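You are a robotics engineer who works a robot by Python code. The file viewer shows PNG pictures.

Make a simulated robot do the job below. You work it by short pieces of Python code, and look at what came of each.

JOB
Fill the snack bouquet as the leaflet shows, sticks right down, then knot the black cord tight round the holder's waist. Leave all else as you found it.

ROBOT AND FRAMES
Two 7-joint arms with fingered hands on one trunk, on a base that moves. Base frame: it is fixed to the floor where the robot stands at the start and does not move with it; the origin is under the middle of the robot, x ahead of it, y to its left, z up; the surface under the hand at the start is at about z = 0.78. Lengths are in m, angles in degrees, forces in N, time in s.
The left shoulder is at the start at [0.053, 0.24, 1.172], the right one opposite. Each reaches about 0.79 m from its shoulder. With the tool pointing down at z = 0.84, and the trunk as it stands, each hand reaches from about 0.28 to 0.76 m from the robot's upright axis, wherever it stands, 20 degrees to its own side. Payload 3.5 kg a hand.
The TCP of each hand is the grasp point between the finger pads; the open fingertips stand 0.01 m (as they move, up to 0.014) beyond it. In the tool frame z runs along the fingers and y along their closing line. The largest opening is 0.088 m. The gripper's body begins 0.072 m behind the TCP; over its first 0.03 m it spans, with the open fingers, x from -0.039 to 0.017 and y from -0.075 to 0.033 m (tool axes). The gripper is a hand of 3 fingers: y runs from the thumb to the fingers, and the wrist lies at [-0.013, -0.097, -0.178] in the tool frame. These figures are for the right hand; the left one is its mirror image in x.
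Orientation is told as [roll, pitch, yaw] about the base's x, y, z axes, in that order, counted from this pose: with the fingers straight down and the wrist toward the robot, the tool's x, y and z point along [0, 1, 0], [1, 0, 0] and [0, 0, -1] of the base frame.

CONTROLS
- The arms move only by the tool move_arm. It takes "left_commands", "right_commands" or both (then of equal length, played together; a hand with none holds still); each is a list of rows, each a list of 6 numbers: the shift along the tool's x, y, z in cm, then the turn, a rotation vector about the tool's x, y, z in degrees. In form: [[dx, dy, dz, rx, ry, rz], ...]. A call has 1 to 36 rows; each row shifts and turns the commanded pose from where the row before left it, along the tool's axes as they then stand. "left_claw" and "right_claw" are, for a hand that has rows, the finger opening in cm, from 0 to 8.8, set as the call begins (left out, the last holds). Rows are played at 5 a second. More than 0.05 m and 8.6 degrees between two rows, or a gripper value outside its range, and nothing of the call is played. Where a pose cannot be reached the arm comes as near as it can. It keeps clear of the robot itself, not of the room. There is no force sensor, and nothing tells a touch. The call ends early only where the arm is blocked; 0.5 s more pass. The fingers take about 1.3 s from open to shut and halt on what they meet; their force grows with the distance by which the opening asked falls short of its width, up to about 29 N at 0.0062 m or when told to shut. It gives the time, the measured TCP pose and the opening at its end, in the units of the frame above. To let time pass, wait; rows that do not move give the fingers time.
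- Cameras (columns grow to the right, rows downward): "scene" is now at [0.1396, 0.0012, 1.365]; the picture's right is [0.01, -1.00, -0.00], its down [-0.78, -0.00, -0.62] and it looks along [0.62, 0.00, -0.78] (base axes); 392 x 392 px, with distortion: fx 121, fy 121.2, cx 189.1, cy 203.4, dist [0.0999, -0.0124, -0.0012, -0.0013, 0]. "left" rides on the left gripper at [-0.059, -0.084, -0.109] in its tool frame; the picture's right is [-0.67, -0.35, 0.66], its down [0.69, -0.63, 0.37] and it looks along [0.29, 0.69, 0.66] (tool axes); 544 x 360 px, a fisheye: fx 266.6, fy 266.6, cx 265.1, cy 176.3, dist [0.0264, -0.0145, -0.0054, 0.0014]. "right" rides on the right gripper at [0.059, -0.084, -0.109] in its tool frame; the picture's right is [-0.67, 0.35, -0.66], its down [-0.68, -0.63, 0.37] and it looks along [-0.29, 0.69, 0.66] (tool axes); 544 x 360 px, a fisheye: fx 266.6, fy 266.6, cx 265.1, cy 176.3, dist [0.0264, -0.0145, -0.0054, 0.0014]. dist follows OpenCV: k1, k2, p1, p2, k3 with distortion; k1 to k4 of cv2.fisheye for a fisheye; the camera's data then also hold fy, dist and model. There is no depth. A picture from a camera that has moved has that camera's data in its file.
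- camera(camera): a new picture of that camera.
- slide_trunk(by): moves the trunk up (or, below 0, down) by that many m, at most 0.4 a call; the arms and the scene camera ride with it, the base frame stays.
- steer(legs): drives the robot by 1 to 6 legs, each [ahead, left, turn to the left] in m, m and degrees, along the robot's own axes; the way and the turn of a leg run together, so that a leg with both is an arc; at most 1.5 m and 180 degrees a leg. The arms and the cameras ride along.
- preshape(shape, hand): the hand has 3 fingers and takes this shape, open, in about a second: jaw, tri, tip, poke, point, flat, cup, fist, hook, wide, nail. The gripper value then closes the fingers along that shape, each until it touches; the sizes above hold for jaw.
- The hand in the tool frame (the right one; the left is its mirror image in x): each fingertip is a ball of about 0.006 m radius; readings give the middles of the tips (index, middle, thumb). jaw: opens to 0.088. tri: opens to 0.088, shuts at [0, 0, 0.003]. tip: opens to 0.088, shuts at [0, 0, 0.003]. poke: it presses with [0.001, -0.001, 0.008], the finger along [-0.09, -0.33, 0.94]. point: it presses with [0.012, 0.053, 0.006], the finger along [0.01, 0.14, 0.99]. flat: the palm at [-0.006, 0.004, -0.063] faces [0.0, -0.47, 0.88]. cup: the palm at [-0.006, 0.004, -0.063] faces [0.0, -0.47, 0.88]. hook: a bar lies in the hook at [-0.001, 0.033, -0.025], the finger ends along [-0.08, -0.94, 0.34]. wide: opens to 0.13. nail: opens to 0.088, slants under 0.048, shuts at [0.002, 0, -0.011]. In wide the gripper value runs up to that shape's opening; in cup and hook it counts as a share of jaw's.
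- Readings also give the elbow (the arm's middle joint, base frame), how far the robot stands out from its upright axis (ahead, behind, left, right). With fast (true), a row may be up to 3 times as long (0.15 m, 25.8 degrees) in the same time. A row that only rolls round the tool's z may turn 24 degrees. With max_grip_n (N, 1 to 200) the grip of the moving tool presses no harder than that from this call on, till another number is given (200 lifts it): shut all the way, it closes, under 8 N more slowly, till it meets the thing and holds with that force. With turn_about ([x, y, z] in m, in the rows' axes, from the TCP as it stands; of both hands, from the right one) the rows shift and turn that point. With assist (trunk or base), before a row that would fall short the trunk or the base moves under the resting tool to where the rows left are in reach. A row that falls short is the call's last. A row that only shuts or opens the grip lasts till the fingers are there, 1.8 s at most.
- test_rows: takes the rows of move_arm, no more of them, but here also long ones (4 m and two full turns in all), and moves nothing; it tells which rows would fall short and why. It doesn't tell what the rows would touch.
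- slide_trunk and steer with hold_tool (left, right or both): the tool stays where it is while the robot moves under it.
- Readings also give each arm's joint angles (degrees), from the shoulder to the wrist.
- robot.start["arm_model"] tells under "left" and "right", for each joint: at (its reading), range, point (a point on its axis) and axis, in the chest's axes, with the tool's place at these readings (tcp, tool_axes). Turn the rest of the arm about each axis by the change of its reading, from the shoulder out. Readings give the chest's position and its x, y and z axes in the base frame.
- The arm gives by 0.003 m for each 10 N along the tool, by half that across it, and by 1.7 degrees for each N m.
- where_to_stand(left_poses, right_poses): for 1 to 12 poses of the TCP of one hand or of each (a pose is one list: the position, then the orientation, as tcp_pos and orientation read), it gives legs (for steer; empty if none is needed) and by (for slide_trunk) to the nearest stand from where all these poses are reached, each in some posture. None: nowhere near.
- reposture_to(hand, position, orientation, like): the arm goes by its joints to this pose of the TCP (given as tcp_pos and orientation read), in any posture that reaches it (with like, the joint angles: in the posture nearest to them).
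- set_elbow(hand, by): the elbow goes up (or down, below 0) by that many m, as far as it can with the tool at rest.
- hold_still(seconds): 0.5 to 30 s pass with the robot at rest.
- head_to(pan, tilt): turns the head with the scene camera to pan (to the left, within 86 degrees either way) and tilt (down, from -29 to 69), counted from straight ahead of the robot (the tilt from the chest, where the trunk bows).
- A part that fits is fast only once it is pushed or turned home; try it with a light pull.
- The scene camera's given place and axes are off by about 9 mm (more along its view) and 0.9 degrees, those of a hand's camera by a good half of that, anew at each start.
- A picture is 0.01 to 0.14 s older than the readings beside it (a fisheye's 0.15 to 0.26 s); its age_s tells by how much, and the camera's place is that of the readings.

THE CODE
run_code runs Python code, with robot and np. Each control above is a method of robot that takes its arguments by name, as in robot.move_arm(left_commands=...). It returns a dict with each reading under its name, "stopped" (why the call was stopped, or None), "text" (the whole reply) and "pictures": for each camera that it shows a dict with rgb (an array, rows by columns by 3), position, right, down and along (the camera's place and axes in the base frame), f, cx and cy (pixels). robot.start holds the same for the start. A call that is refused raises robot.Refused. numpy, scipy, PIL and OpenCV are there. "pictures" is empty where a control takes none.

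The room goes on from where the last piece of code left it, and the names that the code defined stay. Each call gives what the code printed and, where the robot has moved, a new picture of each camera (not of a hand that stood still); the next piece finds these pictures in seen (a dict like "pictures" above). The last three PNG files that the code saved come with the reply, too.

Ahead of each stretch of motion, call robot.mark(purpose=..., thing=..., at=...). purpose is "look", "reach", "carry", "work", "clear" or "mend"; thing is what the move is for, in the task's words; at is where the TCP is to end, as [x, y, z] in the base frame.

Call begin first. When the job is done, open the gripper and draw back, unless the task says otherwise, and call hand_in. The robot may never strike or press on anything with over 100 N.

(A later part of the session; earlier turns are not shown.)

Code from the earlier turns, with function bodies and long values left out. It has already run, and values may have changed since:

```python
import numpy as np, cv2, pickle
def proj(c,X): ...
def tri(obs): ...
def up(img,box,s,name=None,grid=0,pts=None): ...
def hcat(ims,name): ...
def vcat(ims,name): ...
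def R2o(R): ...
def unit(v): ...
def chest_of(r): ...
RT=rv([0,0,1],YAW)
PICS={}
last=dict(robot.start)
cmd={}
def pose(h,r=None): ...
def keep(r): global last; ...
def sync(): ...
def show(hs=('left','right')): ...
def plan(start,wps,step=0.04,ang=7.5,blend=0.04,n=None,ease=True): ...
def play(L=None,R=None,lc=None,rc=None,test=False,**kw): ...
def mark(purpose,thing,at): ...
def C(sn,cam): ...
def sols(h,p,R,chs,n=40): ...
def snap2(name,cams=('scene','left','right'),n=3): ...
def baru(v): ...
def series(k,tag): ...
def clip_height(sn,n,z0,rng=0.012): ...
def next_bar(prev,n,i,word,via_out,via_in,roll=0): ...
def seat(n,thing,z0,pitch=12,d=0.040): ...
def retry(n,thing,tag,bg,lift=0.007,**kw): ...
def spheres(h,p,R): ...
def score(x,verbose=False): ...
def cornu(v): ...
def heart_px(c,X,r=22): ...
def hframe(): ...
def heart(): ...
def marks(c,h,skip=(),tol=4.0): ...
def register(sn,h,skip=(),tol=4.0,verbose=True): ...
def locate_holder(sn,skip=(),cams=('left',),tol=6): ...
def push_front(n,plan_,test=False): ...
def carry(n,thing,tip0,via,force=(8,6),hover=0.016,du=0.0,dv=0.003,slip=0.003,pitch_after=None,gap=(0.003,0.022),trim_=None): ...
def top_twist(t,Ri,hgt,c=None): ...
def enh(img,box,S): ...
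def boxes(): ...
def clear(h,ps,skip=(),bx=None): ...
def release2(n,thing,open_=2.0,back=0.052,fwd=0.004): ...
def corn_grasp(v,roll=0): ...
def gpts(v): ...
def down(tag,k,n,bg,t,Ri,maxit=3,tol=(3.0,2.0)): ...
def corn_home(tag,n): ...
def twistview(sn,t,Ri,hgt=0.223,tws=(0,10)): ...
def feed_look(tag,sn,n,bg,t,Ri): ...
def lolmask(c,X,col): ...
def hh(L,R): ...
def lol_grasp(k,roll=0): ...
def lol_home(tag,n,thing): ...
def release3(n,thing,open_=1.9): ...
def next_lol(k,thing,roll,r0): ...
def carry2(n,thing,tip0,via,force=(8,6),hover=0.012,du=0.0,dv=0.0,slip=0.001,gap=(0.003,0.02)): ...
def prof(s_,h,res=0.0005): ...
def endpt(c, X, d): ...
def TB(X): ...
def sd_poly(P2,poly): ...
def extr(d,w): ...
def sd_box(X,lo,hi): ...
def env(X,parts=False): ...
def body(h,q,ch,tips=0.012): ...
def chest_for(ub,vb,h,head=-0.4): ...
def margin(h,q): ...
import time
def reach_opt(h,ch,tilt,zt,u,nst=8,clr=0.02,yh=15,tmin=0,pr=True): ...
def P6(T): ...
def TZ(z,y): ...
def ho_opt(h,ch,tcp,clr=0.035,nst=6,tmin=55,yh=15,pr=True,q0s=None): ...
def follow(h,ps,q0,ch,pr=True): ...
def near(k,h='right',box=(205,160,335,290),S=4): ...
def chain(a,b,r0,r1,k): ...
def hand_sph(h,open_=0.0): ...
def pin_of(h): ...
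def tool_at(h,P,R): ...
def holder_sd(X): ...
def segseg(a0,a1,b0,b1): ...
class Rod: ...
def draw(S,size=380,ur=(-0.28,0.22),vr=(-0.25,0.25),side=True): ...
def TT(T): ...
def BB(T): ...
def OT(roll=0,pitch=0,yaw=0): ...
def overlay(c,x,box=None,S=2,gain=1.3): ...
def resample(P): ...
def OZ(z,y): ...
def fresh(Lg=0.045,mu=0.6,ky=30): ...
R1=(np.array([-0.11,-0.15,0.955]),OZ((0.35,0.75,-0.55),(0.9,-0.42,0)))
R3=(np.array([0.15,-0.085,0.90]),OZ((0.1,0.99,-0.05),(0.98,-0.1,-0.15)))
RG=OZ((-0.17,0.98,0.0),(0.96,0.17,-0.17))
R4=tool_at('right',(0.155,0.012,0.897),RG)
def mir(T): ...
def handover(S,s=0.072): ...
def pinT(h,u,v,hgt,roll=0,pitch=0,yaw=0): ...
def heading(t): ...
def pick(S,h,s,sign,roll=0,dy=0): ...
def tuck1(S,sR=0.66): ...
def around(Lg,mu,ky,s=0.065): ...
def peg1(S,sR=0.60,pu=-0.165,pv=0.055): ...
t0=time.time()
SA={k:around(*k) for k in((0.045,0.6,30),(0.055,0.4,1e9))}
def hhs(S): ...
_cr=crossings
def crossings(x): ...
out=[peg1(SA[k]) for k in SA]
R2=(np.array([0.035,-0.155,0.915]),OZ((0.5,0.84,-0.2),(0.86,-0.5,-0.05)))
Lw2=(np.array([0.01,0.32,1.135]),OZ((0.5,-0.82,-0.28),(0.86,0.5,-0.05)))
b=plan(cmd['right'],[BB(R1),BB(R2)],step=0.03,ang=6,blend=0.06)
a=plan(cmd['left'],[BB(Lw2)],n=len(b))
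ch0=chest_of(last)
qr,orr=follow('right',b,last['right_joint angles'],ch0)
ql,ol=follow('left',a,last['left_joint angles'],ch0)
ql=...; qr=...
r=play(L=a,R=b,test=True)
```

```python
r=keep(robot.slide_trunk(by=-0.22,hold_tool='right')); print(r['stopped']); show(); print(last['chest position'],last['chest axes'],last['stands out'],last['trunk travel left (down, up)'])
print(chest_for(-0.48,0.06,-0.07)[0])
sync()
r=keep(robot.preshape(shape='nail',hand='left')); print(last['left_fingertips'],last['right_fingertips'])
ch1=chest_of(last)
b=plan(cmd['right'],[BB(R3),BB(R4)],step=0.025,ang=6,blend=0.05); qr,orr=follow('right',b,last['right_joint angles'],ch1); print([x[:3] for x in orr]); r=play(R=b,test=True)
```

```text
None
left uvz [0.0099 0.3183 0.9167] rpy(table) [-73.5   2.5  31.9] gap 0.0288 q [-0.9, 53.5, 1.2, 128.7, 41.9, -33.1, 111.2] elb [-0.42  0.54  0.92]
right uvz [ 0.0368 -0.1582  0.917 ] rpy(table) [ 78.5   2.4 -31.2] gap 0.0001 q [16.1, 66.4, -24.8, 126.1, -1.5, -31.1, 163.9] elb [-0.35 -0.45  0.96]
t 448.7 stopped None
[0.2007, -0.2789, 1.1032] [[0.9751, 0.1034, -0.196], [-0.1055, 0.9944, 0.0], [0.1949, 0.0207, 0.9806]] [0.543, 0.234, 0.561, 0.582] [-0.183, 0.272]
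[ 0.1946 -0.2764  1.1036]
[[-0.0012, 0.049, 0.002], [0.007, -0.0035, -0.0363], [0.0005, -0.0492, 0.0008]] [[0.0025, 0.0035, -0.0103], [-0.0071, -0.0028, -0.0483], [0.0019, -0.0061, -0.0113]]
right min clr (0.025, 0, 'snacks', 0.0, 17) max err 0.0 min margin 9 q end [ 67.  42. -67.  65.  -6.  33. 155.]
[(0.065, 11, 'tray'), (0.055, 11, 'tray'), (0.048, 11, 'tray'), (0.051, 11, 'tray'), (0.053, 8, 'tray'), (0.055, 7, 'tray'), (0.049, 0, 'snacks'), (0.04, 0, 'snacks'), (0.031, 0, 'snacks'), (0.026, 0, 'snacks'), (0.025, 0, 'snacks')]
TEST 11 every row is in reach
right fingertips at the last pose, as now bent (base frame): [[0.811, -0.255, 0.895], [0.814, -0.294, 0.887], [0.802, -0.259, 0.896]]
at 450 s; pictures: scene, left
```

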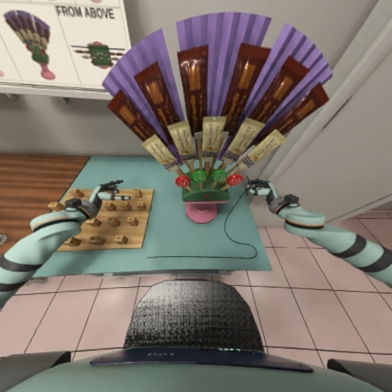

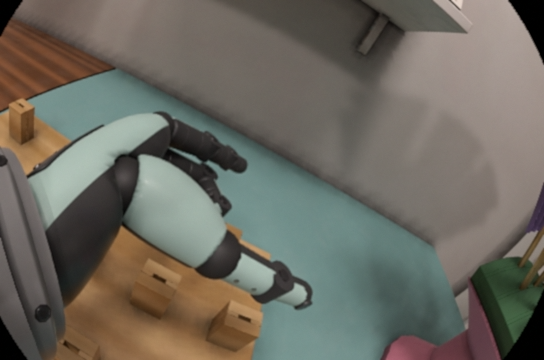

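```python
R3=(np.array([0.155,-0.085,0.90]),OZ((0.1,0.99,-0.05),(0.98,-0.1,-0.15)))
R4=tool_at('right',(0.163,0.012,0.895),RG)
RL=OZ((-0.27,-0.96,-0.06),(0.94,-0.26,-0.2)); Pc=np.array([0.156,0.009,0.870])
Lpre=tool_at('left',Pc-RL[:,2]*0.04,RL); L3=(np.array([0.155,0.15,0.885]),OZ((0.08,-0.98,-0.15),(0.98,0.1,-0.12)))
b=plan(cmd['right'],[BB(R3),BB(R4)],step=0.025,ang=6,blend=0.05); a=plan(cmd['left'],[BB(L3),BB(Lpre)],step=0.03,ang=6,blend=0.06)
qr,orr=follow('right',b,last['right_joint angles'],ch1); ql,ol=follow('left',a+[BB(tool_at('left',Pc,RL))],last['left_joint angles'],ch1); print(len(a),len(b),[x[:3] for x in ol])
for h,q in(('left',ql),('right',qr)):
    X,r_,p,R=body(h,q,ch1); print(h,X[12].round(2),(env(X)-r_).round(3))
    T=BB(tool_at('left',Pc,RL)) if h=='left' else BB(R4)
    print([ (int(m),el.round(2).tolist(),float((lambda X,r,p,R:(env(X)-r)[12:].min().round(3))(*body(h,qq,ch1)))) for m,qq,el in sols(h,*T,ch1,n=12)])
r=play(L=a,R=b,test=True)
```

```text
right min clr (0.03, 0, 'tray', 0.0, 17) max err 0.0 min margin 9 q end [ 68.  40. -68.  61.  -7.  36. 155.]
left min clr (0.017, 2, 'rack', 0.0001, 42) max err 0.0002 min margin 18 q end [  88.   28. -108.   51.   40.   44.  129.]
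13 11 [(0.066, 4, 'rack'), (0.062, 4, 'rack'), (0.057, 4, 'rack'), (0.051, 4, 'rack'), (0.046, 4, 'rack'), (0.04, 4, 'rack'), (0.036, 4, 'rack'), (0.034, 3, 'rack'), (0.028, 2, 'rack'), (0.022, 2, 'rack'), (0.017, 2, 'rack'), (0.019, 2, 'rack'), (0.024, 2, 'rack'), (0.028, 0, 'tray')]
left [-0.1   0.32  1.04] [0.028 0.049 0.049 0.054 0.051 0.059 0.063 0.072 0.081 0.082 0.068 0.082 0.103 0.091 0.086 0.083 0.066 0.057 0.212 0.167 0.129]
[(27, [-0.11, 0.34, 1.01], 0.051), (27, [-0.09, 0.31, 1.06], 0.06), (24, [-0.17, 0.26, 0.9], 0.013), (24, [-0.09, 0.3, 1.06], 0.061), (20, [-0.09, 0.3, 1.06], 0.062), (14, [-0.11, 0.34, 1.01], 0.051), (12, [-0.18, 0.21, 0.91], 0.048), (5, [-0.13, 0.34, 0.96], 0.038), (4, [-0.11, 0.34, 1.0], 0.049), (4, [-0.13, 0.16, 1.04], 0.006), (4, [-0.09, 0.27, 1.08], 0.039)]
right [-0.14 -0.3   0.99] [0.03  0.042 0.066 0.059 0.07  0.081 0.087 0.068 0.078 0.108 0.094 0.09  0.153 0.128 0.111 0.103 0.09  0.075 0.22  0.188 0.164]
[(43, [-0.12, -0.28, 1.06], 0.07), (37, [-0.19, -0.22, 0.89], 0.046), (36, [-0.11, -0.28, 1.07], 0.063), (22, [-0.14, -0.3, 1.0], 0.074), (11, [-0.12, -0.06, 1.05], -0.038), (4, [-0.12, -0.07, 1.06], -0.038), (4, [-0.09, -0.22, 1.11], 0.012)]
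TEST 13 every row is in reach
left fingertips at the last pose, as now bent (base frame): [[0.863, -0.235, 0.859], [0.817, -0.186, 0.863], [0.766, -0.22, 0.878]]
right fingertips at the last pose, as now bent (base frame): [[0.819, -0.255, 0.894], [0.822, -0.293, 0.885], [0.81, -0.258, 0.894]]
at 452 s; pictures: scene
```

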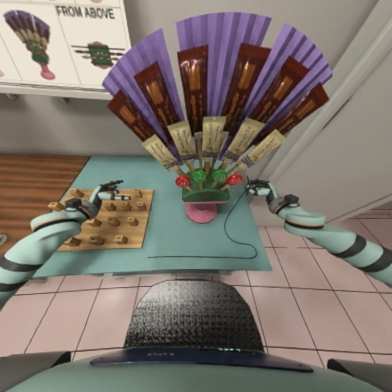

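```python
import inspect, glob
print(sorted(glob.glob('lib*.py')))
src={f:open(f).read() for f in glob.glob('lib*.py')}
import re
def showdef(n):
    for f in sorted(src,key=lambda s:int(re.sub(r'\D','',s) or 0),reverse=True):
        m=re.search(r'^def '+n+r'\(.*?(?=^\S)',src[f]+'\nX',re.S|re.M)
        if m: print('#',f); print(m.group(0).rstrip()); return
    print('no def',n)
for n in ['pose','show','sync','keep','plan','play','hold','mark','follow','body','env','chest_of','chest_for','sols','hh','mir','tool_at','pinT','pin_of','W','Tb','TB','Ori','TZ','OZ']: showdef(n)
```

```text
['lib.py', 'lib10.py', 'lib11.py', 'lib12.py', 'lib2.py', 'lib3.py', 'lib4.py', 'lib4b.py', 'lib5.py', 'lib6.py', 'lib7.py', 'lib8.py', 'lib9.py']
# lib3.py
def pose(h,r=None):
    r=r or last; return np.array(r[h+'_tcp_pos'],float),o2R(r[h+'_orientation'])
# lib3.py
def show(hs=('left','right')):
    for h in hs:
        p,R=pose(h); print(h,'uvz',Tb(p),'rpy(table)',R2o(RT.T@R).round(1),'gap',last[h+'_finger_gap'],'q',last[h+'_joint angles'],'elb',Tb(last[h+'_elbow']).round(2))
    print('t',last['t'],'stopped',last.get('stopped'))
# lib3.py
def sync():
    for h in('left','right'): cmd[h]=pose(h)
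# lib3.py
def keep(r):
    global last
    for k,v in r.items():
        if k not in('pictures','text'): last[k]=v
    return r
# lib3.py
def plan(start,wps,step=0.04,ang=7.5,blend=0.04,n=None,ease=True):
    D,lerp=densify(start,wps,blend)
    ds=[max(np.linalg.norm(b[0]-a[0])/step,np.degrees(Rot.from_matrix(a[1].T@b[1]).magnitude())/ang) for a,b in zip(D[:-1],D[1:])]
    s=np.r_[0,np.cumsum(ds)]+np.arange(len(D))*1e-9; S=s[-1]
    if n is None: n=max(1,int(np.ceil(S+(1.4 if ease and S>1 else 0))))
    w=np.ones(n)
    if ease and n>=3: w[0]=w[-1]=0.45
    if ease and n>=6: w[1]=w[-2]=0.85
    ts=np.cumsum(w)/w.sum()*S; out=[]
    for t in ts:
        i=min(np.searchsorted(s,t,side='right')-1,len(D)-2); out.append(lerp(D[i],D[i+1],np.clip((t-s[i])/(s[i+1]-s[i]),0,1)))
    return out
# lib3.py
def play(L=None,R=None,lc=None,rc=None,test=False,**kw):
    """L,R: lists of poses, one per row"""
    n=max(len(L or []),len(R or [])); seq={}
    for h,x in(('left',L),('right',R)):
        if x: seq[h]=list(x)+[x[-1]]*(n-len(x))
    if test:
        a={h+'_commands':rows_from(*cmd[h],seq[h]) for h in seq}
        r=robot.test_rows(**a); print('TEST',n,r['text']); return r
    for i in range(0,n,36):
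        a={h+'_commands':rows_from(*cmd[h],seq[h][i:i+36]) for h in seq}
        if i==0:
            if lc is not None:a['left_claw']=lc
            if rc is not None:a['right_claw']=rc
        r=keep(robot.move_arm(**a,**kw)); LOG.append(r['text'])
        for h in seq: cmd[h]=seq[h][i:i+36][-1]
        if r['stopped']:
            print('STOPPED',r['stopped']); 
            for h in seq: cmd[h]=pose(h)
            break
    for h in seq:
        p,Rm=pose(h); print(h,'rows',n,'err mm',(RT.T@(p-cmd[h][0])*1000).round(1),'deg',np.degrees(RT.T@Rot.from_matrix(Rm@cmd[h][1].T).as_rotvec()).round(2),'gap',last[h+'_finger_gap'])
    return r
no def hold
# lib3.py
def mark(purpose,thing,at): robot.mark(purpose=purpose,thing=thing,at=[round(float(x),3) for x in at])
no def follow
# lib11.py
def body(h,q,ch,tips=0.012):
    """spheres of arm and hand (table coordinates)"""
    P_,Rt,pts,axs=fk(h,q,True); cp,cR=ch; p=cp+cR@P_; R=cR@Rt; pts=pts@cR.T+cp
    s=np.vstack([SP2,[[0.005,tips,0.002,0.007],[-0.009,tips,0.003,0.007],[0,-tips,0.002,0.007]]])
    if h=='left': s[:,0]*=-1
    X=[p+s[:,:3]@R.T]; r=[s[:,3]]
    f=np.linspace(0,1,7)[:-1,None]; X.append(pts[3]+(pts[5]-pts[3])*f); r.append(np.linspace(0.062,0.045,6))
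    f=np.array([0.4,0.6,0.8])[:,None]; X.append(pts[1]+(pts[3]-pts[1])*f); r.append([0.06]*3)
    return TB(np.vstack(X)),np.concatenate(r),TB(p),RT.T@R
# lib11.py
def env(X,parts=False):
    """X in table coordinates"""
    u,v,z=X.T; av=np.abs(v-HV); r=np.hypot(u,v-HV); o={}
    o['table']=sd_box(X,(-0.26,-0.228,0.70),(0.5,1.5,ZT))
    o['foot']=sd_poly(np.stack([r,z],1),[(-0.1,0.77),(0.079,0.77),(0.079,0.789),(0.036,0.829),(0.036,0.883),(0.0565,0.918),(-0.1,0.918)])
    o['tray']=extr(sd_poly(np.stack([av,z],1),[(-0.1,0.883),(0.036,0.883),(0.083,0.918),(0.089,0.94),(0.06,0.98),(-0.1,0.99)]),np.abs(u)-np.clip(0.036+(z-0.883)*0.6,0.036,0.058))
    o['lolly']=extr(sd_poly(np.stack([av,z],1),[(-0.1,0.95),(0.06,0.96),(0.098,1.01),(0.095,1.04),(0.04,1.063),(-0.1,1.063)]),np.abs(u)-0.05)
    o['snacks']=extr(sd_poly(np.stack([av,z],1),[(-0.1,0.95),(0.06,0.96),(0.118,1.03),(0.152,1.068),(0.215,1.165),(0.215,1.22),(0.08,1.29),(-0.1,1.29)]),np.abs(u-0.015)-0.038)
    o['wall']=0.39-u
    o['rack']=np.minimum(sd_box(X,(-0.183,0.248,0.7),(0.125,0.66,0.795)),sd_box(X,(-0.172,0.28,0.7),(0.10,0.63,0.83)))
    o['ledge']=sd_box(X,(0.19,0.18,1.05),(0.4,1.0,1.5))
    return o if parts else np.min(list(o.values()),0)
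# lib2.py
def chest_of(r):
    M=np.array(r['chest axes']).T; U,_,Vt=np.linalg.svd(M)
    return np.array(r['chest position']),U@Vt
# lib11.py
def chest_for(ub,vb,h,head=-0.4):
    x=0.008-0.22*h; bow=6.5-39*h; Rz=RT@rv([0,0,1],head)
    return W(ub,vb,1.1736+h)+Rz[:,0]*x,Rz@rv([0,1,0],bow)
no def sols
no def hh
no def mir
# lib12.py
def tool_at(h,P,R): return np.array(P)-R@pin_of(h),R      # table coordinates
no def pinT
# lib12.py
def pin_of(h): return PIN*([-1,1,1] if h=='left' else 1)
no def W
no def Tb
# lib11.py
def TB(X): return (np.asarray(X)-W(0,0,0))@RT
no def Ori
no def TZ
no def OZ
at 452 s; pictures: none, as the robot has not moved
```

```python
for n in ['snap2','C','proj','ray','tri','onz','plan_view','front','rect','up','near','hcat','vcat','fresh','pick','handover','around','peg1','crossings','hhs','hand_sph','holder_sd']: showdef(n)
np.set_printoptions(precision=4,suppress=True)
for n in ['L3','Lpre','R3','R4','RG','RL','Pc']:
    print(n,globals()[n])
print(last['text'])
```

```text
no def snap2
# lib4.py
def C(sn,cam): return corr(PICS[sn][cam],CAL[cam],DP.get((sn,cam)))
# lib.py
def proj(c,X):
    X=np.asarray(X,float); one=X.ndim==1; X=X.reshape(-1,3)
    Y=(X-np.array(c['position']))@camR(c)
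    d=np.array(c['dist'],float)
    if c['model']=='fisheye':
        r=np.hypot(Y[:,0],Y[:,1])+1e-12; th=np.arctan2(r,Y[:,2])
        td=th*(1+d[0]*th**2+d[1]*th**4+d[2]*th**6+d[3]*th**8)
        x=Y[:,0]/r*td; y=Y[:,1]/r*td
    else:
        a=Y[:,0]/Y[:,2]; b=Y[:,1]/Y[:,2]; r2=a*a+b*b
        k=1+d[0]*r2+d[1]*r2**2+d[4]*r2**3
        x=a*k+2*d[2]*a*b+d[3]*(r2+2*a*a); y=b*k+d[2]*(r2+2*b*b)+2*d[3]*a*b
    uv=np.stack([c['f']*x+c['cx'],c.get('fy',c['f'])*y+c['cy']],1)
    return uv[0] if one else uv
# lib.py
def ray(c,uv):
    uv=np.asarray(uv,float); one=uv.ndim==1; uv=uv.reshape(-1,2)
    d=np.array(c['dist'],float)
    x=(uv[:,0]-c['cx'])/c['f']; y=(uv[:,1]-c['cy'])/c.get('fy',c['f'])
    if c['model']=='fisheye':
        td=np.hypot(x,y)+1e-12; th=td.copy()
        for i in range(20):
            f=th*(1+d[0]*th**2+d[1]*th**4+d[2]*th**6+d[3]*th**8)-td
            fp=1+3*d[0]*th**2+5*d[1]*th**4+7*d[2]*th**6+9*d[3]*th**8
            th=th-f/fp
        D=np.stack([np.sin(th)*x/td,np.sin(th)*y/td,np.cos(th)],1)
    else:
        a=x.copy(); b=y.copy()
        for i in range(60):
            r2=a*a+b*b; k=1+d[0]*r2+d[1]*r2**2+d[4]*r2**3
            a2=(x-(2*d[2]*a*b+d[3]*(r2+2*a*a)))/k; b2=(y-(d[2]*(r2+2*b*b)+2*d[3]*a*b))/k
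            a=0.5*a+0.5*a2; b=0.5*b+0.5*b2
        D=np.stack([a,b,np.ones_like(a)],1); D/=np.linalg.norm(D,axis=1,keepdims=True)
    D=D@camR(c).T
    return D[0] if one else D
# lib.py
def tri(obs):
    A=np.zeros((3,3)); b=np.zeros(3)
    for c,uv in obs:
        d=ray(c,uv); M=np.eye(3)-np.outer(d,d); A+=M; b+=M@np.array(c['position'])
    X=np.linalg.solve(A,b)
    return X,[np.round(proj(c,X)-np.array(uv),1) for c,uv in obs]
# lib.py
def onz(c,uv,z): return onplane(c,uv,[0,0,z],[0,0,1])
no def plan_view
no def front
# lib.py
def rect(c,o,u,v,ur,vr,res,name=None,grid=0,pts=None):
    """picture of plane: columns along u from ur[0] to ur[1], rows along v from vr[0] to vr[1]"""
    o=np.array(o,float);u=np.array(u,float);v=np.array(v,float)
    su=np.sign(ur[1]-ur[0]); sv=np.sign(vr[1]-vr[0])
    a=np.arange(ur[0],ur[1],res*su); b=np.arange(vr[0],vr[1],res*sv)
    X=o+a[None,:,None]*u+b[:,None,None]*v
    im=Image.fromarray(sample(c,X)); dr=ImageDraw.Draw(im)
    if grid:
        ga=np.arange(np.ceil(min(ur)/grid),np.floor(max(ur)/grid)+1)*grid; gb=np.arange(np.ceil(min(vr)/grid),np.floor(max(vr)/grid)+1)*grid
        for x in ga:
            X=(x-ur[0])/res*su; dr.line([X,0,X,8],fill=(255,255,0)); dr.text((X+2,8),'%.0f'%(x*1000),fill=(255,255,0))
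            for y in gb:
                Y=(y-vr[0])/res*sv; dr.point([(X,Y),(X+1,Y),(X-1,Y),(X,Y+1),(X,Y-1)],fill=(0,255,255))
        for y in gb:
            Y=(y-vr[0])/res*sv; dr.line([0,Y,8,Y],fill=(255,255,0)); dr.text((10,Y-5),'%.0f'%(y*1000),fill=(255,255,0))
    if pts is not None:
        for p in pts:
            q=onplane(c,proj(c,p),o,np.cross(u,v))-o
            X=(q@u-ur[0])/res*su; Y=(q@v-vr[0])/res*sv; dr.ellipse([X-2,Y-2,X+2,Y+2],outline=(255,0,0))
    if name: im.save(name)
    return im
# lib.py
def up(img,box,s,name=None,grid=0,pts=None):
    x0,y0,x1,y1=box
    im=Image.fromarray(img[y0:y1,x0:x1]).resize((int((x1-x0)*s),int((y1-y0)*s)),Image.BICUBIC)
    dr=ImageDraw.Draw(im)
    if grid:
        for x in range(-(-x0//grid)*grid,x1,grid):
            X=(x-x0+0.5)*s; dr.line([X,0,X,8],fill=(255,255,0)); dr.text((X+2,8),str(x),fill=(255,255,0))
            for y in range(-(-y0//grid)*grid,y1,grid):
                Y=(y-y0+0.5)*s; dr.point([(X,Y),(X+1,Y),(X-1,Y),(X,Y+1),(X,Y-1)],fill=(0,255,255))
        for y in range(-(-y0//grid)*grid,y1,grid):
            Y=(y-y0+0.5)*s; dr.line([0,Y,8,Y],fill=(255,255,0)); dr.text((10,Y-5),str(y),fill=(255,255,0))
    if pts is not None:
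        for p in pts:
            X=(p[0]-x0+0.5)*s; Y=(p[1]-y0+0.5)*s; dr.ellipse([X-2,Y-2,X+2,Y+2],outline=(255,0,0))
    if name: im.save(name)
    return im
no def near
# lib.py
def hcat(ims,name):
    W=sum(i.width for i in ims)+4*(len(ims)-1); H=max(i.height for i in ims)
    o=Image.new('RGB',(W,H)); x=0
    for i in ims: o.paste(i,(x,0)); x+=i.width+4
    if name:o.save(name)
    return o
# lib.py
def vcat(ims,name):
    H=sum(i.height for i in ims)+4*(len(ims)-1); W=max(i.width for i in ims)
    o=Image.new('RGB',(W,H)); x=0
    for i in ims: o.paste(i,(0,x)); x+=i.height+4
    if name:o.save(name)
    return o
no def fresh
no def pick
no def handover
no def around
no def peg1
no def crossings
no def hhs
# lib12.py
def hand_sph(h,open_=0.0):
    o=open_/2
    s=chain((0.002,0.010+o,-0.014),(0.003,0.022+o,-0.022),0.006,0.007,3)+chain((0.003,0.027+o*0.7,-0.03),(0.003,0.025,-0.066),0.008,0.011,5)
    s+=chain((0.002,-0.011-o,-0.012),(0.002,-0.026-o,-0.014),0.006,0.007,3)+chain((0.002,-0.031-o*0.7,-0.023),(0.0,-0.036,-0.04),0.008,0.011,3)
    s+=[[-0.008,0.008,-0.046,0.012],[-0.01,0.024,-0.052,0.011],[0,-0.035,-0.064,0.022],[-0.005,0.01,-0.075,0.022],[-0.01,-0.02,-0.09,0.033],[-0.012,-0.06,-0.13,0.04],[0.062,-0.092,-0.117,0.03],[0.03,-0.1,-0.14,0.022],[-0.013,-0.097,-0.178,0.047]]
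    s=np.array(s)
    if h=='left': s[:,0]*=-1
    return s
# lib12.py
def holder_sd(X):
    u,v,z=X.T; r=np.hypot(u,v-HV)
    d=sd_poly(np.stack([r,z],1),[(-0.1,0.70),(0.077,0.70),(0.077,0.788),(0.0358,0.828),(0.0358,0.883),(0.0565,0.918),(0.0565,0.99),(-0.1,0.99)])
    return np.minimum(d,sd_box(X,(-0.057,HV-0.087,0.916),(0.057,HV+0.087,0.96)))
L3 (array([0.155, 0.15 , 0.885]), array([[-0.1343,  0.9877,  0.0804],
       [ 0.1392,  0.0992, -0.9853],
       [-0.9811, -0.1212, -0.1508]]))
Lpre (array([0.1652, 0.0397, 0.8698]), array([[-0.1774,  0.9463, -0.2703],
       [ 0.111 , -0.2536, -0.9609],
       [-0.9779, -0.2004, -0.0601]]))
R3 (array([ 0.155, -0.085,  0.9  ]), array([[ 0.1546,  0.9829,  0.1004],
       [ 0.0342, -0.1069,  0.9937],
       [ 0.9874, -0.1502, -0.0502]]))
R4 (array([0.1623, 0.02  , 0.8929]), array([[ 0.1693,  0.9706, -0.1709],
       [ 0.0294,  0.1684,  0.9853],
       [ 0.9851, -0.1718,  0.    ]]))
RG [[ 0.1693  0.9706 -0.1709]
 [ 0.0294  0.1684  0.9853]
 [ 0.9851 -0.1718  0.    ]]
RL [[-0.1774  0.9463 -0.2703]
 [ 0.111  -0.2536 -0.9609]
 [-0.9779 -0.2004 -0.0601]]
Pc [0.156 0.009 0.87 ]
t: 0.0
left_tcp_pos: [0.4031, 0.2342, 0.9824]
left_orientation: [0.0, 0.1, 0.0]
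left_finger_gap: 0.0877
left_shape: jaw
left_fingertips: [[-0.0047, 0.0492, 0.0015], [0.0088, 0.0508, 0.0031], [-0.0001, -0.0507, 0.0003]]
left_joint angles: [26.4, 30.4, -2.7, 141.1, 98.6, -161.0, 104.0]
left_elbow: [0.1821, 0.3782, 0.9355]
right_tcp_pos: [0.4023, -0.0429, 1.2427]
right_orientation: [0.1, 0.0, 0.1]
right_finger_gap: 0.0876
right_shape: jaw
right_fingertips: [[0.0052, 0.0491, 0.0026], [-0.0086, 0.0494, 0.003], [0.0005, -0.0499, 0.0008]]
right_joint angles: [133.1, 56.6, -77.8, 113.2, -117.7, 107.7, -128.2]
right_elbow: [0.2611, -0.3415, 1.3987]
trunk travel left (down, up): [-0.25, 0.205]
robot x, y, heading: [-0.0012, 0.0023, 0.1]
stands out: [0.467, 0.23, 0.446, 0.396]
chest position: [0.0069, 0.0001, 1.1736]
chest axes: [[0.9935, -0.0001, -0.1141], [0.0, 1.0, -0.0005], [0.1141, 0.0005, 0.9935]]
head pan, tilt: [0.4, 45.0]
at 452 s; pictures: none, as the robot has not moved
```

```python
show()
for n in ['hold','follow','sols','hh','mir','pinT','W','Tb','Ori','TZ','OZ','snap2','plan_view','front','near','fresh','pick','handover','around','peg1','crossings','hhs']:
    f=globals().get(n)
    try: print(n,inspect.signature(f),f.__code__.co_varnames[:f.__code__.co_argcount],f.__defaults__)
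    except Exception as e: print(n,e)
for nm,x in (('a',a),('b',b)):
    print(nm)
    for p,R in x: print(TB(p).round(3),R2o(RT.T@R).round(0))
r=keep(robot.hold_still(seconds=0.5)) if False else None
```

```text
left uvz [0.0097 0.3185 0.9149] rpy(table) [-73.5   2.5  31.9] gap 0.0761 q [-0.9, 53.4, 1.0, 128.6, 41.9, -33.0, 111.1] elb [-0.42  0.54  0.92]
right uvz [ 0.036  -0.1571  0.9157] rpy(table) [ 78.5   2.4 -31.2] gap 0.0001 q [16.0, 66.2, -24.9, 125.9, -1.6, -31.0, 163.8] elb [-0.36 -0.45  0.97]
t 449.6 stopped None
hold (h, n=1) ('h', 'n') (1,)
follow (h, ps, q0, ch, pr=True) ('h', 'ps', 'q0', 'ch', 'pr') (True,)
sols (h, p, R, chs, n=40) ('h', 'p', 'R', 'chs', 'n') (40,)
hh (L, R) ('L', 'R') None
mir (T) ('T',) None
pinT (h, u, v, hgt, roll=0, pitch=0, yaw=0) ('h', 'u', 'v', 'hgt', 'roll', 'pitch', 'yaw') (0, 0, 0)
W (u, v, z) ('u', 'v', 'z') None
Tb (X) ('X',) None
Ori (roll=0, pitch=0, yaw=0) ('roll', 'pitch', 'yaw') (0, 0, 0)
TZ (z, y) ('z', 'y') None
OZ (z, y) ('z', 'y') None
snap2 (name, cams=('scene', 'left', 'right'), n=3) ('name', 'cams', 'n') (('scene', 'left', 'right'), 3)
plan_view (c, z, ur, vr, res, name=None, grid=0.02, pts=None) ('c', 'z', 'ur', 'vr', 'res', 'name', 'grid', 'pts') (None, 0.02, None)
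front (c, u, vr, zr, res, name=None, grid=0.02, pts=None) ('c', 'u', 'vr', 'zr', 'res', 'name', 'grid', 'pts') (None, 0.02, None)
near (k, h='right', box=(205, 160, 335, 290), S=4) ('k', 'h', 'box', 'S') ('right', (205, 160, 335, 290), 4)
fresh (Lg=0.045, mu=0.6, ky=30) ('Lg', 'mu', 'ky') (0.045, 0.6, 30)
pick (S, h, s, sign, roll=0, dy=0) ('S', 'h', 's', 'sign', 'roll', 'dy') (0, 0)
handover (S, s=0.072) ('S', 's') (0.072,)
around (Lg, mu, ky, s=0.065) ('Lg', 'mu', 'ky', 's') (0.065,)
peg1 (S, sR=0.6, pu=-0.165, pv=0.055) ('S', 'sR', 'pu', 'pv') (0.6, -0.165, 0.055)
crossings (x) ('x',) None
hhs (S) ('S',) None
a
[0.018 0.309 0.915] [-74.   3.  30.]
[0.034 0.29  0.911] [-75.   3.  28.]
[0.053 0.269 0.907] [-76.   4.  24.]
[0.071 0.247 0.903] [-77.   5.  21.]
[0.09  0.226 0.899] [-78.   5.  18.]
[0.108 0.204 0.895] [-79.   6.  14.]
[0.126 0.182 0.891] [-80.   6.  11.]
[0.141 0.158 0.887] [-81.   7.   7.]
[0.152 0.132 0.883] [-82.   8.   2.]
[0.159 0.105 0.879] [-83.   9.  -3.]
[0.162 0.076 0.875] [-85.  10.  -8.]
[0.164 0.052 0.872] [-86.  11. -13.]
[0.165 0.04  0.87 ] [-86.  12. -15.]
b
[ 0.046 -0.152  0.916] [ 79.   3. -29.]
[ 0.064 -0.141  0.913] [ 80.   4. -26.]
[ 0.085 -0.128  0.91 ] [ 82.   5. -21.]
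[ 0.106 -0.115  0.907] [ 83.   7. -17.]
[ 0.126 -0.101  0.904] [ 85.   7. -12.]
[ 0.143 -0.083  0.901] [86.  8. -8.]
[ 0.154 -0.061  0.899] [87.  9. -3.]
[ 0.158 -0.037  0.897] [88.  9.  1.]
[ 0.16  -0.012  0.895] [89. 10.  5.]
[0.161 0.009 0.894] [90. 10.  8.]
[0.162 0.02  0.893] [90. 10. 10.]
at 452 s; pictures: none, as the robot has not moved
```

```python
L3b=(L3[0]+[0,0,0.008],L3[1])
n=13
a=plan(cmd['left'],[BB(L3b),BB(Lpre)],step=0.03,ang=6,blend=0.08,n=13)
ch1=chest_of(last)
for p,R in a: print(TB(p).round(3),R2o(RT.T@R).round(0))
x=follow('left',a,np.array(last['left_joint angles']),ch1)
x=follow('right',b,np.array(last['right_joint angles']),ch1)
play(a,b,test=True)
```

```text
[0.018 0.309 0.915] [-74.   3.  30.]
[0.034 0.29  0.913] [-75.   3.  28.]
[0.053 0.269 0.91 ] [-76.   4.  24.]
[0.071 0.247 0.907] [-77.   5.  21.]
[0.09  0.225 0.904] [-78.   5.  18.]
[0.108 0.204 0.901] [-79.   6.  14.]
[0.126 0.181 0.897] [-80.   7.  11.]
[0.14  0.157 0.893] [-81.   7.   7.]
[0.152 0.131 0.889] [-82.   8.   2.]
[0.159 0.104 0.883] [-83.   9.  -3.]
[0.162 0.076 0.877] [-85.  10.  -8.]
[0.164 0.052 0.872] [-86.  11. -13.]
[0.165 0.04  0.87 ] [-86.  12. -15.]
left min clr (0.02, 2, 'rack', 0.0001, 38) max err 0.0002 min margin 18 q end [  88.   31. -111.   48.   38.   50.  131.]
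right min clr (0.03, 0, 'tray', 0.0, 17) max err 0.0 min margin 9 q end [ 68.  40. -68.  61.  -7.  36. 155.]
TEST 13 every row is in reach
left fingertips at the last pose, as now bent (base frame): [[0.864, -0.235, 0.859], [0.817, -0.186, 0.863], [0.767, -0.22, 0.878]]
right fingertips at the last pose, as now bent (base frame): [[0.819, -0.255, 0.894], [0.822, -0.293, 0.885], [0.81, -0.258, 0.894]]
at 454 s; pictures: scene
```

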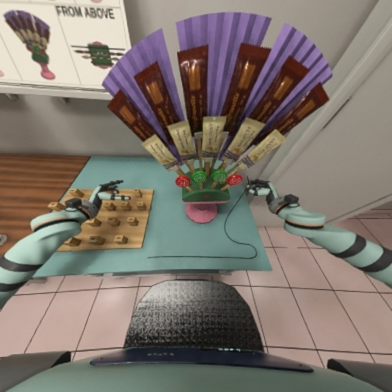

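```python
mark('carry','black cord',b[-1][0])
r=play(a,b,lc=2.4,max_grip_n=5)
keep(robot.hold_still(seconds=0.5)); show()
snap2('k20')
ims=[up(np.clip(PICS['k20'][h]['rgb']*1.3,0,255).astype(np.uint8),(0,0,544,360),2,grid=40) for h in('left','right')]
ims[0].save('l.png'); ims[1].save('r.png')
```

```text
left rows 13 err mm [ 1.6  2.8 -1.7] deg [ 0.01 -0.27  0.09] gap 0.0245
right rows 13 err mm [-0.5 -0.2 -2.5] deg [-0.15  0.29  0.08] gap 0.0001
left uvz [0.1669 0.0427 0.8682] rpy(table) [-86.4  11.3 -14.9] gap 0.0245 q [87.3, 32.7, -108.3, 51.7, 36.1, 48.1, 129.8] elb [-0.1   0.35  1.05]
right uvz [0.1618 0.0198 0.8904] rpy(table) [89.9 10.2  9.9] gap 0.0001 q [71.4, 42.9, -75.2, 64.6, 6.7, 34.1, 146.7] elb [-0.13 -0.31  1.01]
t 458.2 stopped None
at 458 s; pictures: scene, right, left, l.png, r.png
```

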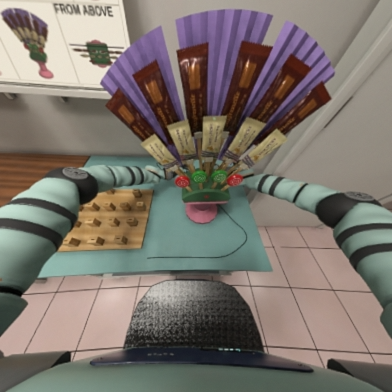

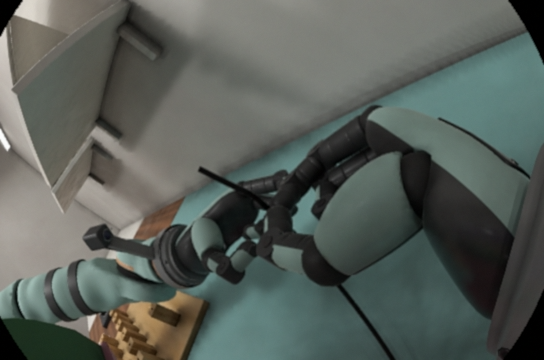

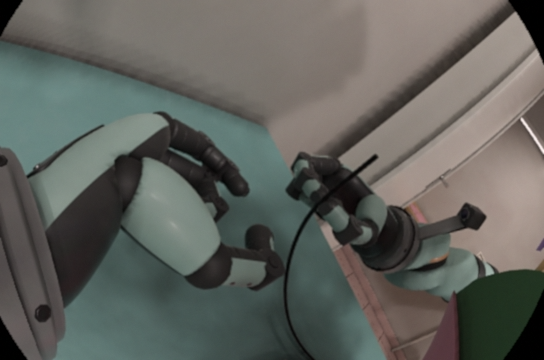

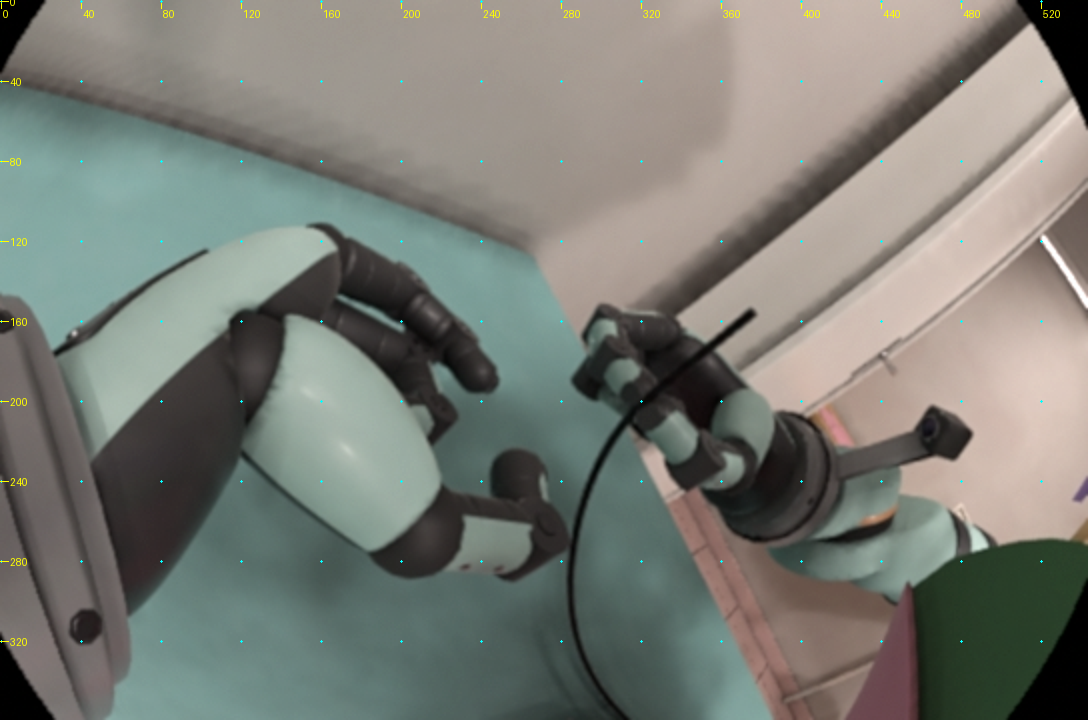

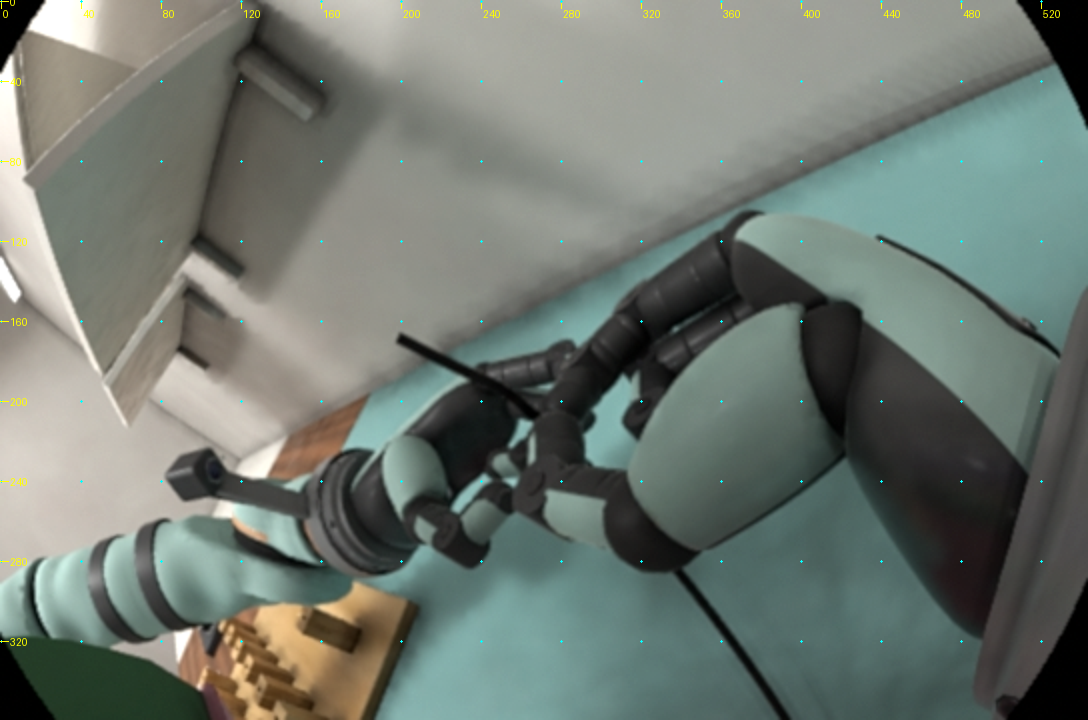

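```python
from scipy.ndimage import map_coordinates,gaussian_filter
from scipy.optimize import least_squares
def ridge(img,pts,step=3,w=4):
    g=gaussian_filter(img.astype(float).mean(2),0.6); P=np.array(pts,float); s=np.r_[0,np.cumsum(np.linalg.norm(np.diff(P,axis=0),axis=1))]; out=[]
    for t in np.arange(0,s[-1]+1e-6,step):
        f=lambda t:np.array([np.interp(t,s,P[:,k]) for k in (0,1)])
        p=f(t); d=unit(f(t+3)-f(t-3)); nn=np.array([-d[1],d[0]]); o=np.arange(-w,w+.01,0.1)
        v=map_coordinates(g,[(p[1]+o*nn[1]),(p[0]+o*nn[0])],order=1,mode='nearest'); lo=v.min(); hi=min(v[:15].max(),v[-15:].max()); wt=np.maximum(0,(lo+hi)/2-v)
        if wt.sum()>0: out.append(p+nn*(wt@o)/wt.sum())
    return np.array(out)
cl=C('k20','left'); cr=C('k20','right')
pl=np.vstack([ridge(cl['rgb'],[(374,157),(352,175),(343,182)]),ridge(cl['rgb'],[(306,221),(297,237),(290,255),(286,275),(285,295),(288,315),(296,337),(309,356)])])
pr=np.vstack([ridge(cr['rgb'],[(201,170),(232,185)]),ridge(cr['rgb'],[(342,289),(365,320),(391,357)])])
X,e=tri([(cl,(376,155.5)),(cr,(198.7,168.7))]); print('tip',TB(X),e)
pR,RR=pose('right'); PR=pR+RR@pin_of('right'); print('pinch',TB(PR),proj(cl,PR),proj(cr,PR))
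# fit curve: polynomial in arclength-like param
def curve(k,t): return PR+(k[0:3]+np.outer(t,k[3:6])+np.outer(np.maximum(t,0)**2,k[6:9])+np.outer(np.maximum(t,0)**3,k[9:12])+np.outer(np.minimum(t,0)**2,k[12:15]))@RT.T
ts=np.linspace(-0.6,1.5,400)
def dist(Q,pts):
    A=Q[:-1];B=Q[1:];d=B-A; t=np.clip(((pts[:,None]-A)*d).sum(2)/(d*d).sum(1),0,1); F=A+t[...,None]*d; D=pts[:,None]-F; j=np.linalg.norm(D,axis=2).argmin(1); i=np.arange(len(pts)); return np.cross(d[j]/np.linalg.norm(d[j],axis=1,keepdims=True),D[i,j])
def res(k):
    Y=curve(k,ts); sp=np.linalg.norm(np.diff(Y,axis=0),axis=1)/(ts[1]-ts[0])
    return np.r_[dist(proj(cl,Y),pl),dist(proj(cr,Y),pr),k[:3]/0.001,(sp[::20]-0.1)/0.003,k[12:15]/0.01,(curve(k,np.array([-0.42]))[0]-X)/0.002]
k0=np.r_[0,0,0,-0.1*(RT.T@RR[:,0]),np.zeros(9)]
o=least_squares(res,k0,x_scale=0.01); kk=o.x; print(np.abs(o.fun[:len(pl)+len(pr)]).mean(),kk[:3])
for t in (-0.42,0,0.1,0.15,0.2,0.25,0.3,0.35,0.4,0.5,0.7,1.0):
    Y=curve(kk,np.array([t,t+0.01])); print(t,TB(Y[0]),unit(RT.T@(Y[1]-Y[0])),proj(cl,Y[0]).round(0), 'in L tool',(pose('left')[1].T@(Y[0]-pose('left')[0])))
hcat([overlay(cl,TB(curve(kk,ts[::8])),(200,120,420,360),3),overlay(cr,TB(curve(kk,ts[::8])),(180,120,420,360),3)],'o.png')
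```

```text
tip [0.1634 0.0207 0.9357] [array([ 0. , -0.1]), array([0. , 0.1])]
pinch [0.1626 0.0118 0.8926] [321.7592 201.8979] [275.2207 213.9036]
0.2832702076780504 [-0.0001  0.0007  0.0004]
-0.42 [0.1634 0.0198 0.9344] [ 0.0632 -0.2121 -0.9752] [374. 157.] in L tool [-0.0667 -0.0105  0.0189]
0 [0.1624 0.0125 0.8929] [-0.1152 -0.1318 -0.9846] [322. 202.] in L tool [-0.0268 -0.0015  0.0286]
0.1 [0.1608 0.011  0.8832] [-0.2242 -0.1678 -0.96  ] [312. 213.] in L tool [-0.0171 -0.0008  0.0311]
0.15 [0.1596 0.0102 0.8785] [-0.2745 -0.1858 -0.9435] [308. 218.] in L tool [-0.0124 -0.0008  0.0326]
0.2 [0.1581 0.0092 0.8738] [-0.3214 -0.2036 -0.9248] [304. 224.] in L tool [-0.0077 -0.001   0.0341]
0.25 [0.1565 0.0082 0.8693] [-0.3647 -0.2212 -0.9045] [300. 229.] in L tool [-0.0031 -0.0014  0.0359]
0.3 [0.1546 0.0071 0.8649] [-0.4043 -0.2386 -0.883 ] [298. 235.] in L tool [ 0.0014 -0.0021  0.0377]
0.35 [0.1525 0.0059 0.8606] [-0.4401 -0.2558 -0.8607] [295. 241.] in L tool [ 0.0058 -0.0029  0.0397]
0.4 [0.1503 0.0046 0.8564] [-0.4722 -0.2728 -0.8382] [293. 246.] in L tool [ 0.0101 -0.0038  0.0418]
0.5 [0.1454 0.0017 0.8483] [-0.5257 -0.3065 -0.7935] [289. 257.] in L tool [ 0.0186 -0.0062  0.0464]
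0.7 [ 0.1341 -0.0051  0.8332] [-0.5943 -0.3744 -0.7118] [285. 278.] in L tool [ 0.0346 -0.0122  0.0569]
1.0 [ 0.1154 -0.0181  0.8129] [-0.6172 -0.4864 -0.6185] [285. 305.] in L tool [ 0.0562 -0.0227  0.0757]
at 458 s; pictures: o.png
```

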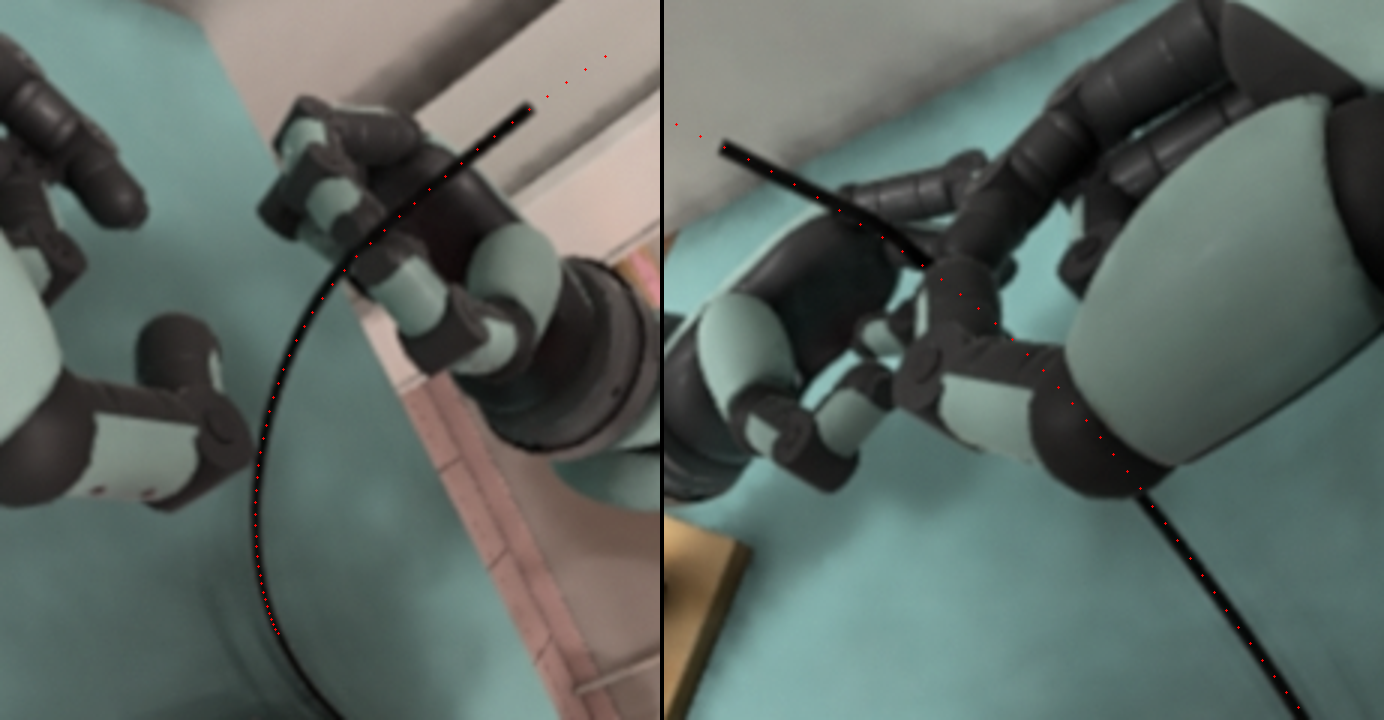

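```python
pL,RLm=pose('left')
Y=curve(kk,np.array([0.25]))[0]
loc=RLm.T@(Y-pL); want=np.array([-0.002,-0.001,-0.0085])
d=RLm@(loc-want); print(loc,RT.T@d)
tgt=(cmd['left'][0]+d,cmd['left'][1])
try: print('hh',hh(TT((pL+d,RLm)),TT(pose('right'))))
except Exception as e: print(e)
a=plan(cmd['left'],[tgt],step=0.014)
print(len(a)); play(a,None,test=True)
```

```text
[-0.0031 -0.0014  0.0359] [-0.0121 -0.0427 -0.0015]
hh (-0.007, 6, 6)
5
TEST 5 every row is in reach
left fingertips at the last pose, as now bent (base frame): [[0.828, -0.263, 0.866], [0.81, -0.23, 0.862], [0.792, -0.255, 0.872]]
at 458 s; pictures: scene
```

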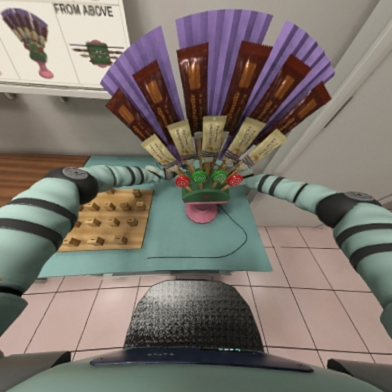

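```python
def hh2(L,R,ol=0.0,orr=0.0):
    A=hand_sph('left',ol);B=hand_sph('right',orr); a_=L[0]+A[:,:3]@L[1].T; b_=R[0]+B[:,:3]@R[1].T
    D=np.linalg.norm(a_[:,None]-b_,axis=2)-A[:,3,None]-B[:,3]; i,j=np.unravel_index(D.argmin(),D.shape); return round(D.min(),4),i,j
for o_ in (0.024,0.012,0): print(hh2((pL+d,RLm),pose('right'),o_,0),hh2((pL+d,RLm),pose('right'),0,o_))
print(last['left_fingertips'],last['right_fingertips'])
```

```text
(np.float64(0.0125), np.int64(1), np.int64(2)) (np.float64(0.0099), np.int64(2), np.int64(0))
(np.float64(0.012), np.int64(1), np.int64(1)) (np.float64(0.0109), np.int64(1), np.int64(0))
(np.float64(0.0116), np.int64(1), np.int64(0)) (np.float64(0.0116), np.int64(1), np.int64(0))
[[-0.0019, 0.0182, -0.0104], [0.0075, -0.0028, -0.0386], [-0.0018, -0.0196, -0.012]] [[0.0025, 0.0035, -0.0103], [-0.0071, -0.0028, -0.0483], [0.0019, -0.0061, -0.0113]]
at 458 s; pictures: none, as the robot has not moved
```

```python
mark('reach','black cord',tgt[0])
r=play(a,None)
keep(robot.hold_still(seconds=0.5)); show()
snap2('k21')
cl=C('k21','left'); cr=C('k21','right')
pL,RLm=pose('left'); print(RLm.T@(Y-pL))
hcat([overlay(cl,TB(curve(kk,ts[::8])),(180,120,400,340),3),overlay(cr,TB(curve(kk,ts[::8])),(180,120,400,340),3)],'o.png')
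```

```text
left rows 5 err mm [ 1.2  0.8 -2. ] deg [ 0.01 -0.27  0.09] gap 0.0245
left uvz [ 0.1544 -0.0022  0.8663] rpy(table) [-86.4  11.3 -14.9] gap 0.0245 q [87.0, 29.6, -104.9, 54.2, 39.4, 41.2, 128.2] elb [-0.1   0.33  1.04]
right uvz [0.1618 0.0196 0.8904] rpy(table) [89.9 10.2  9.9] gap 0.0001 q [71.4, 42.9, -75.2, 64.6, 6.7, 34.1, 146.7] elb [-0.13 -0.31  1.01]
t 460.1 stopped None
[-0.0022 -0.0013 -0.0108]
at 460 s; pictures: scene, left, o.png
```

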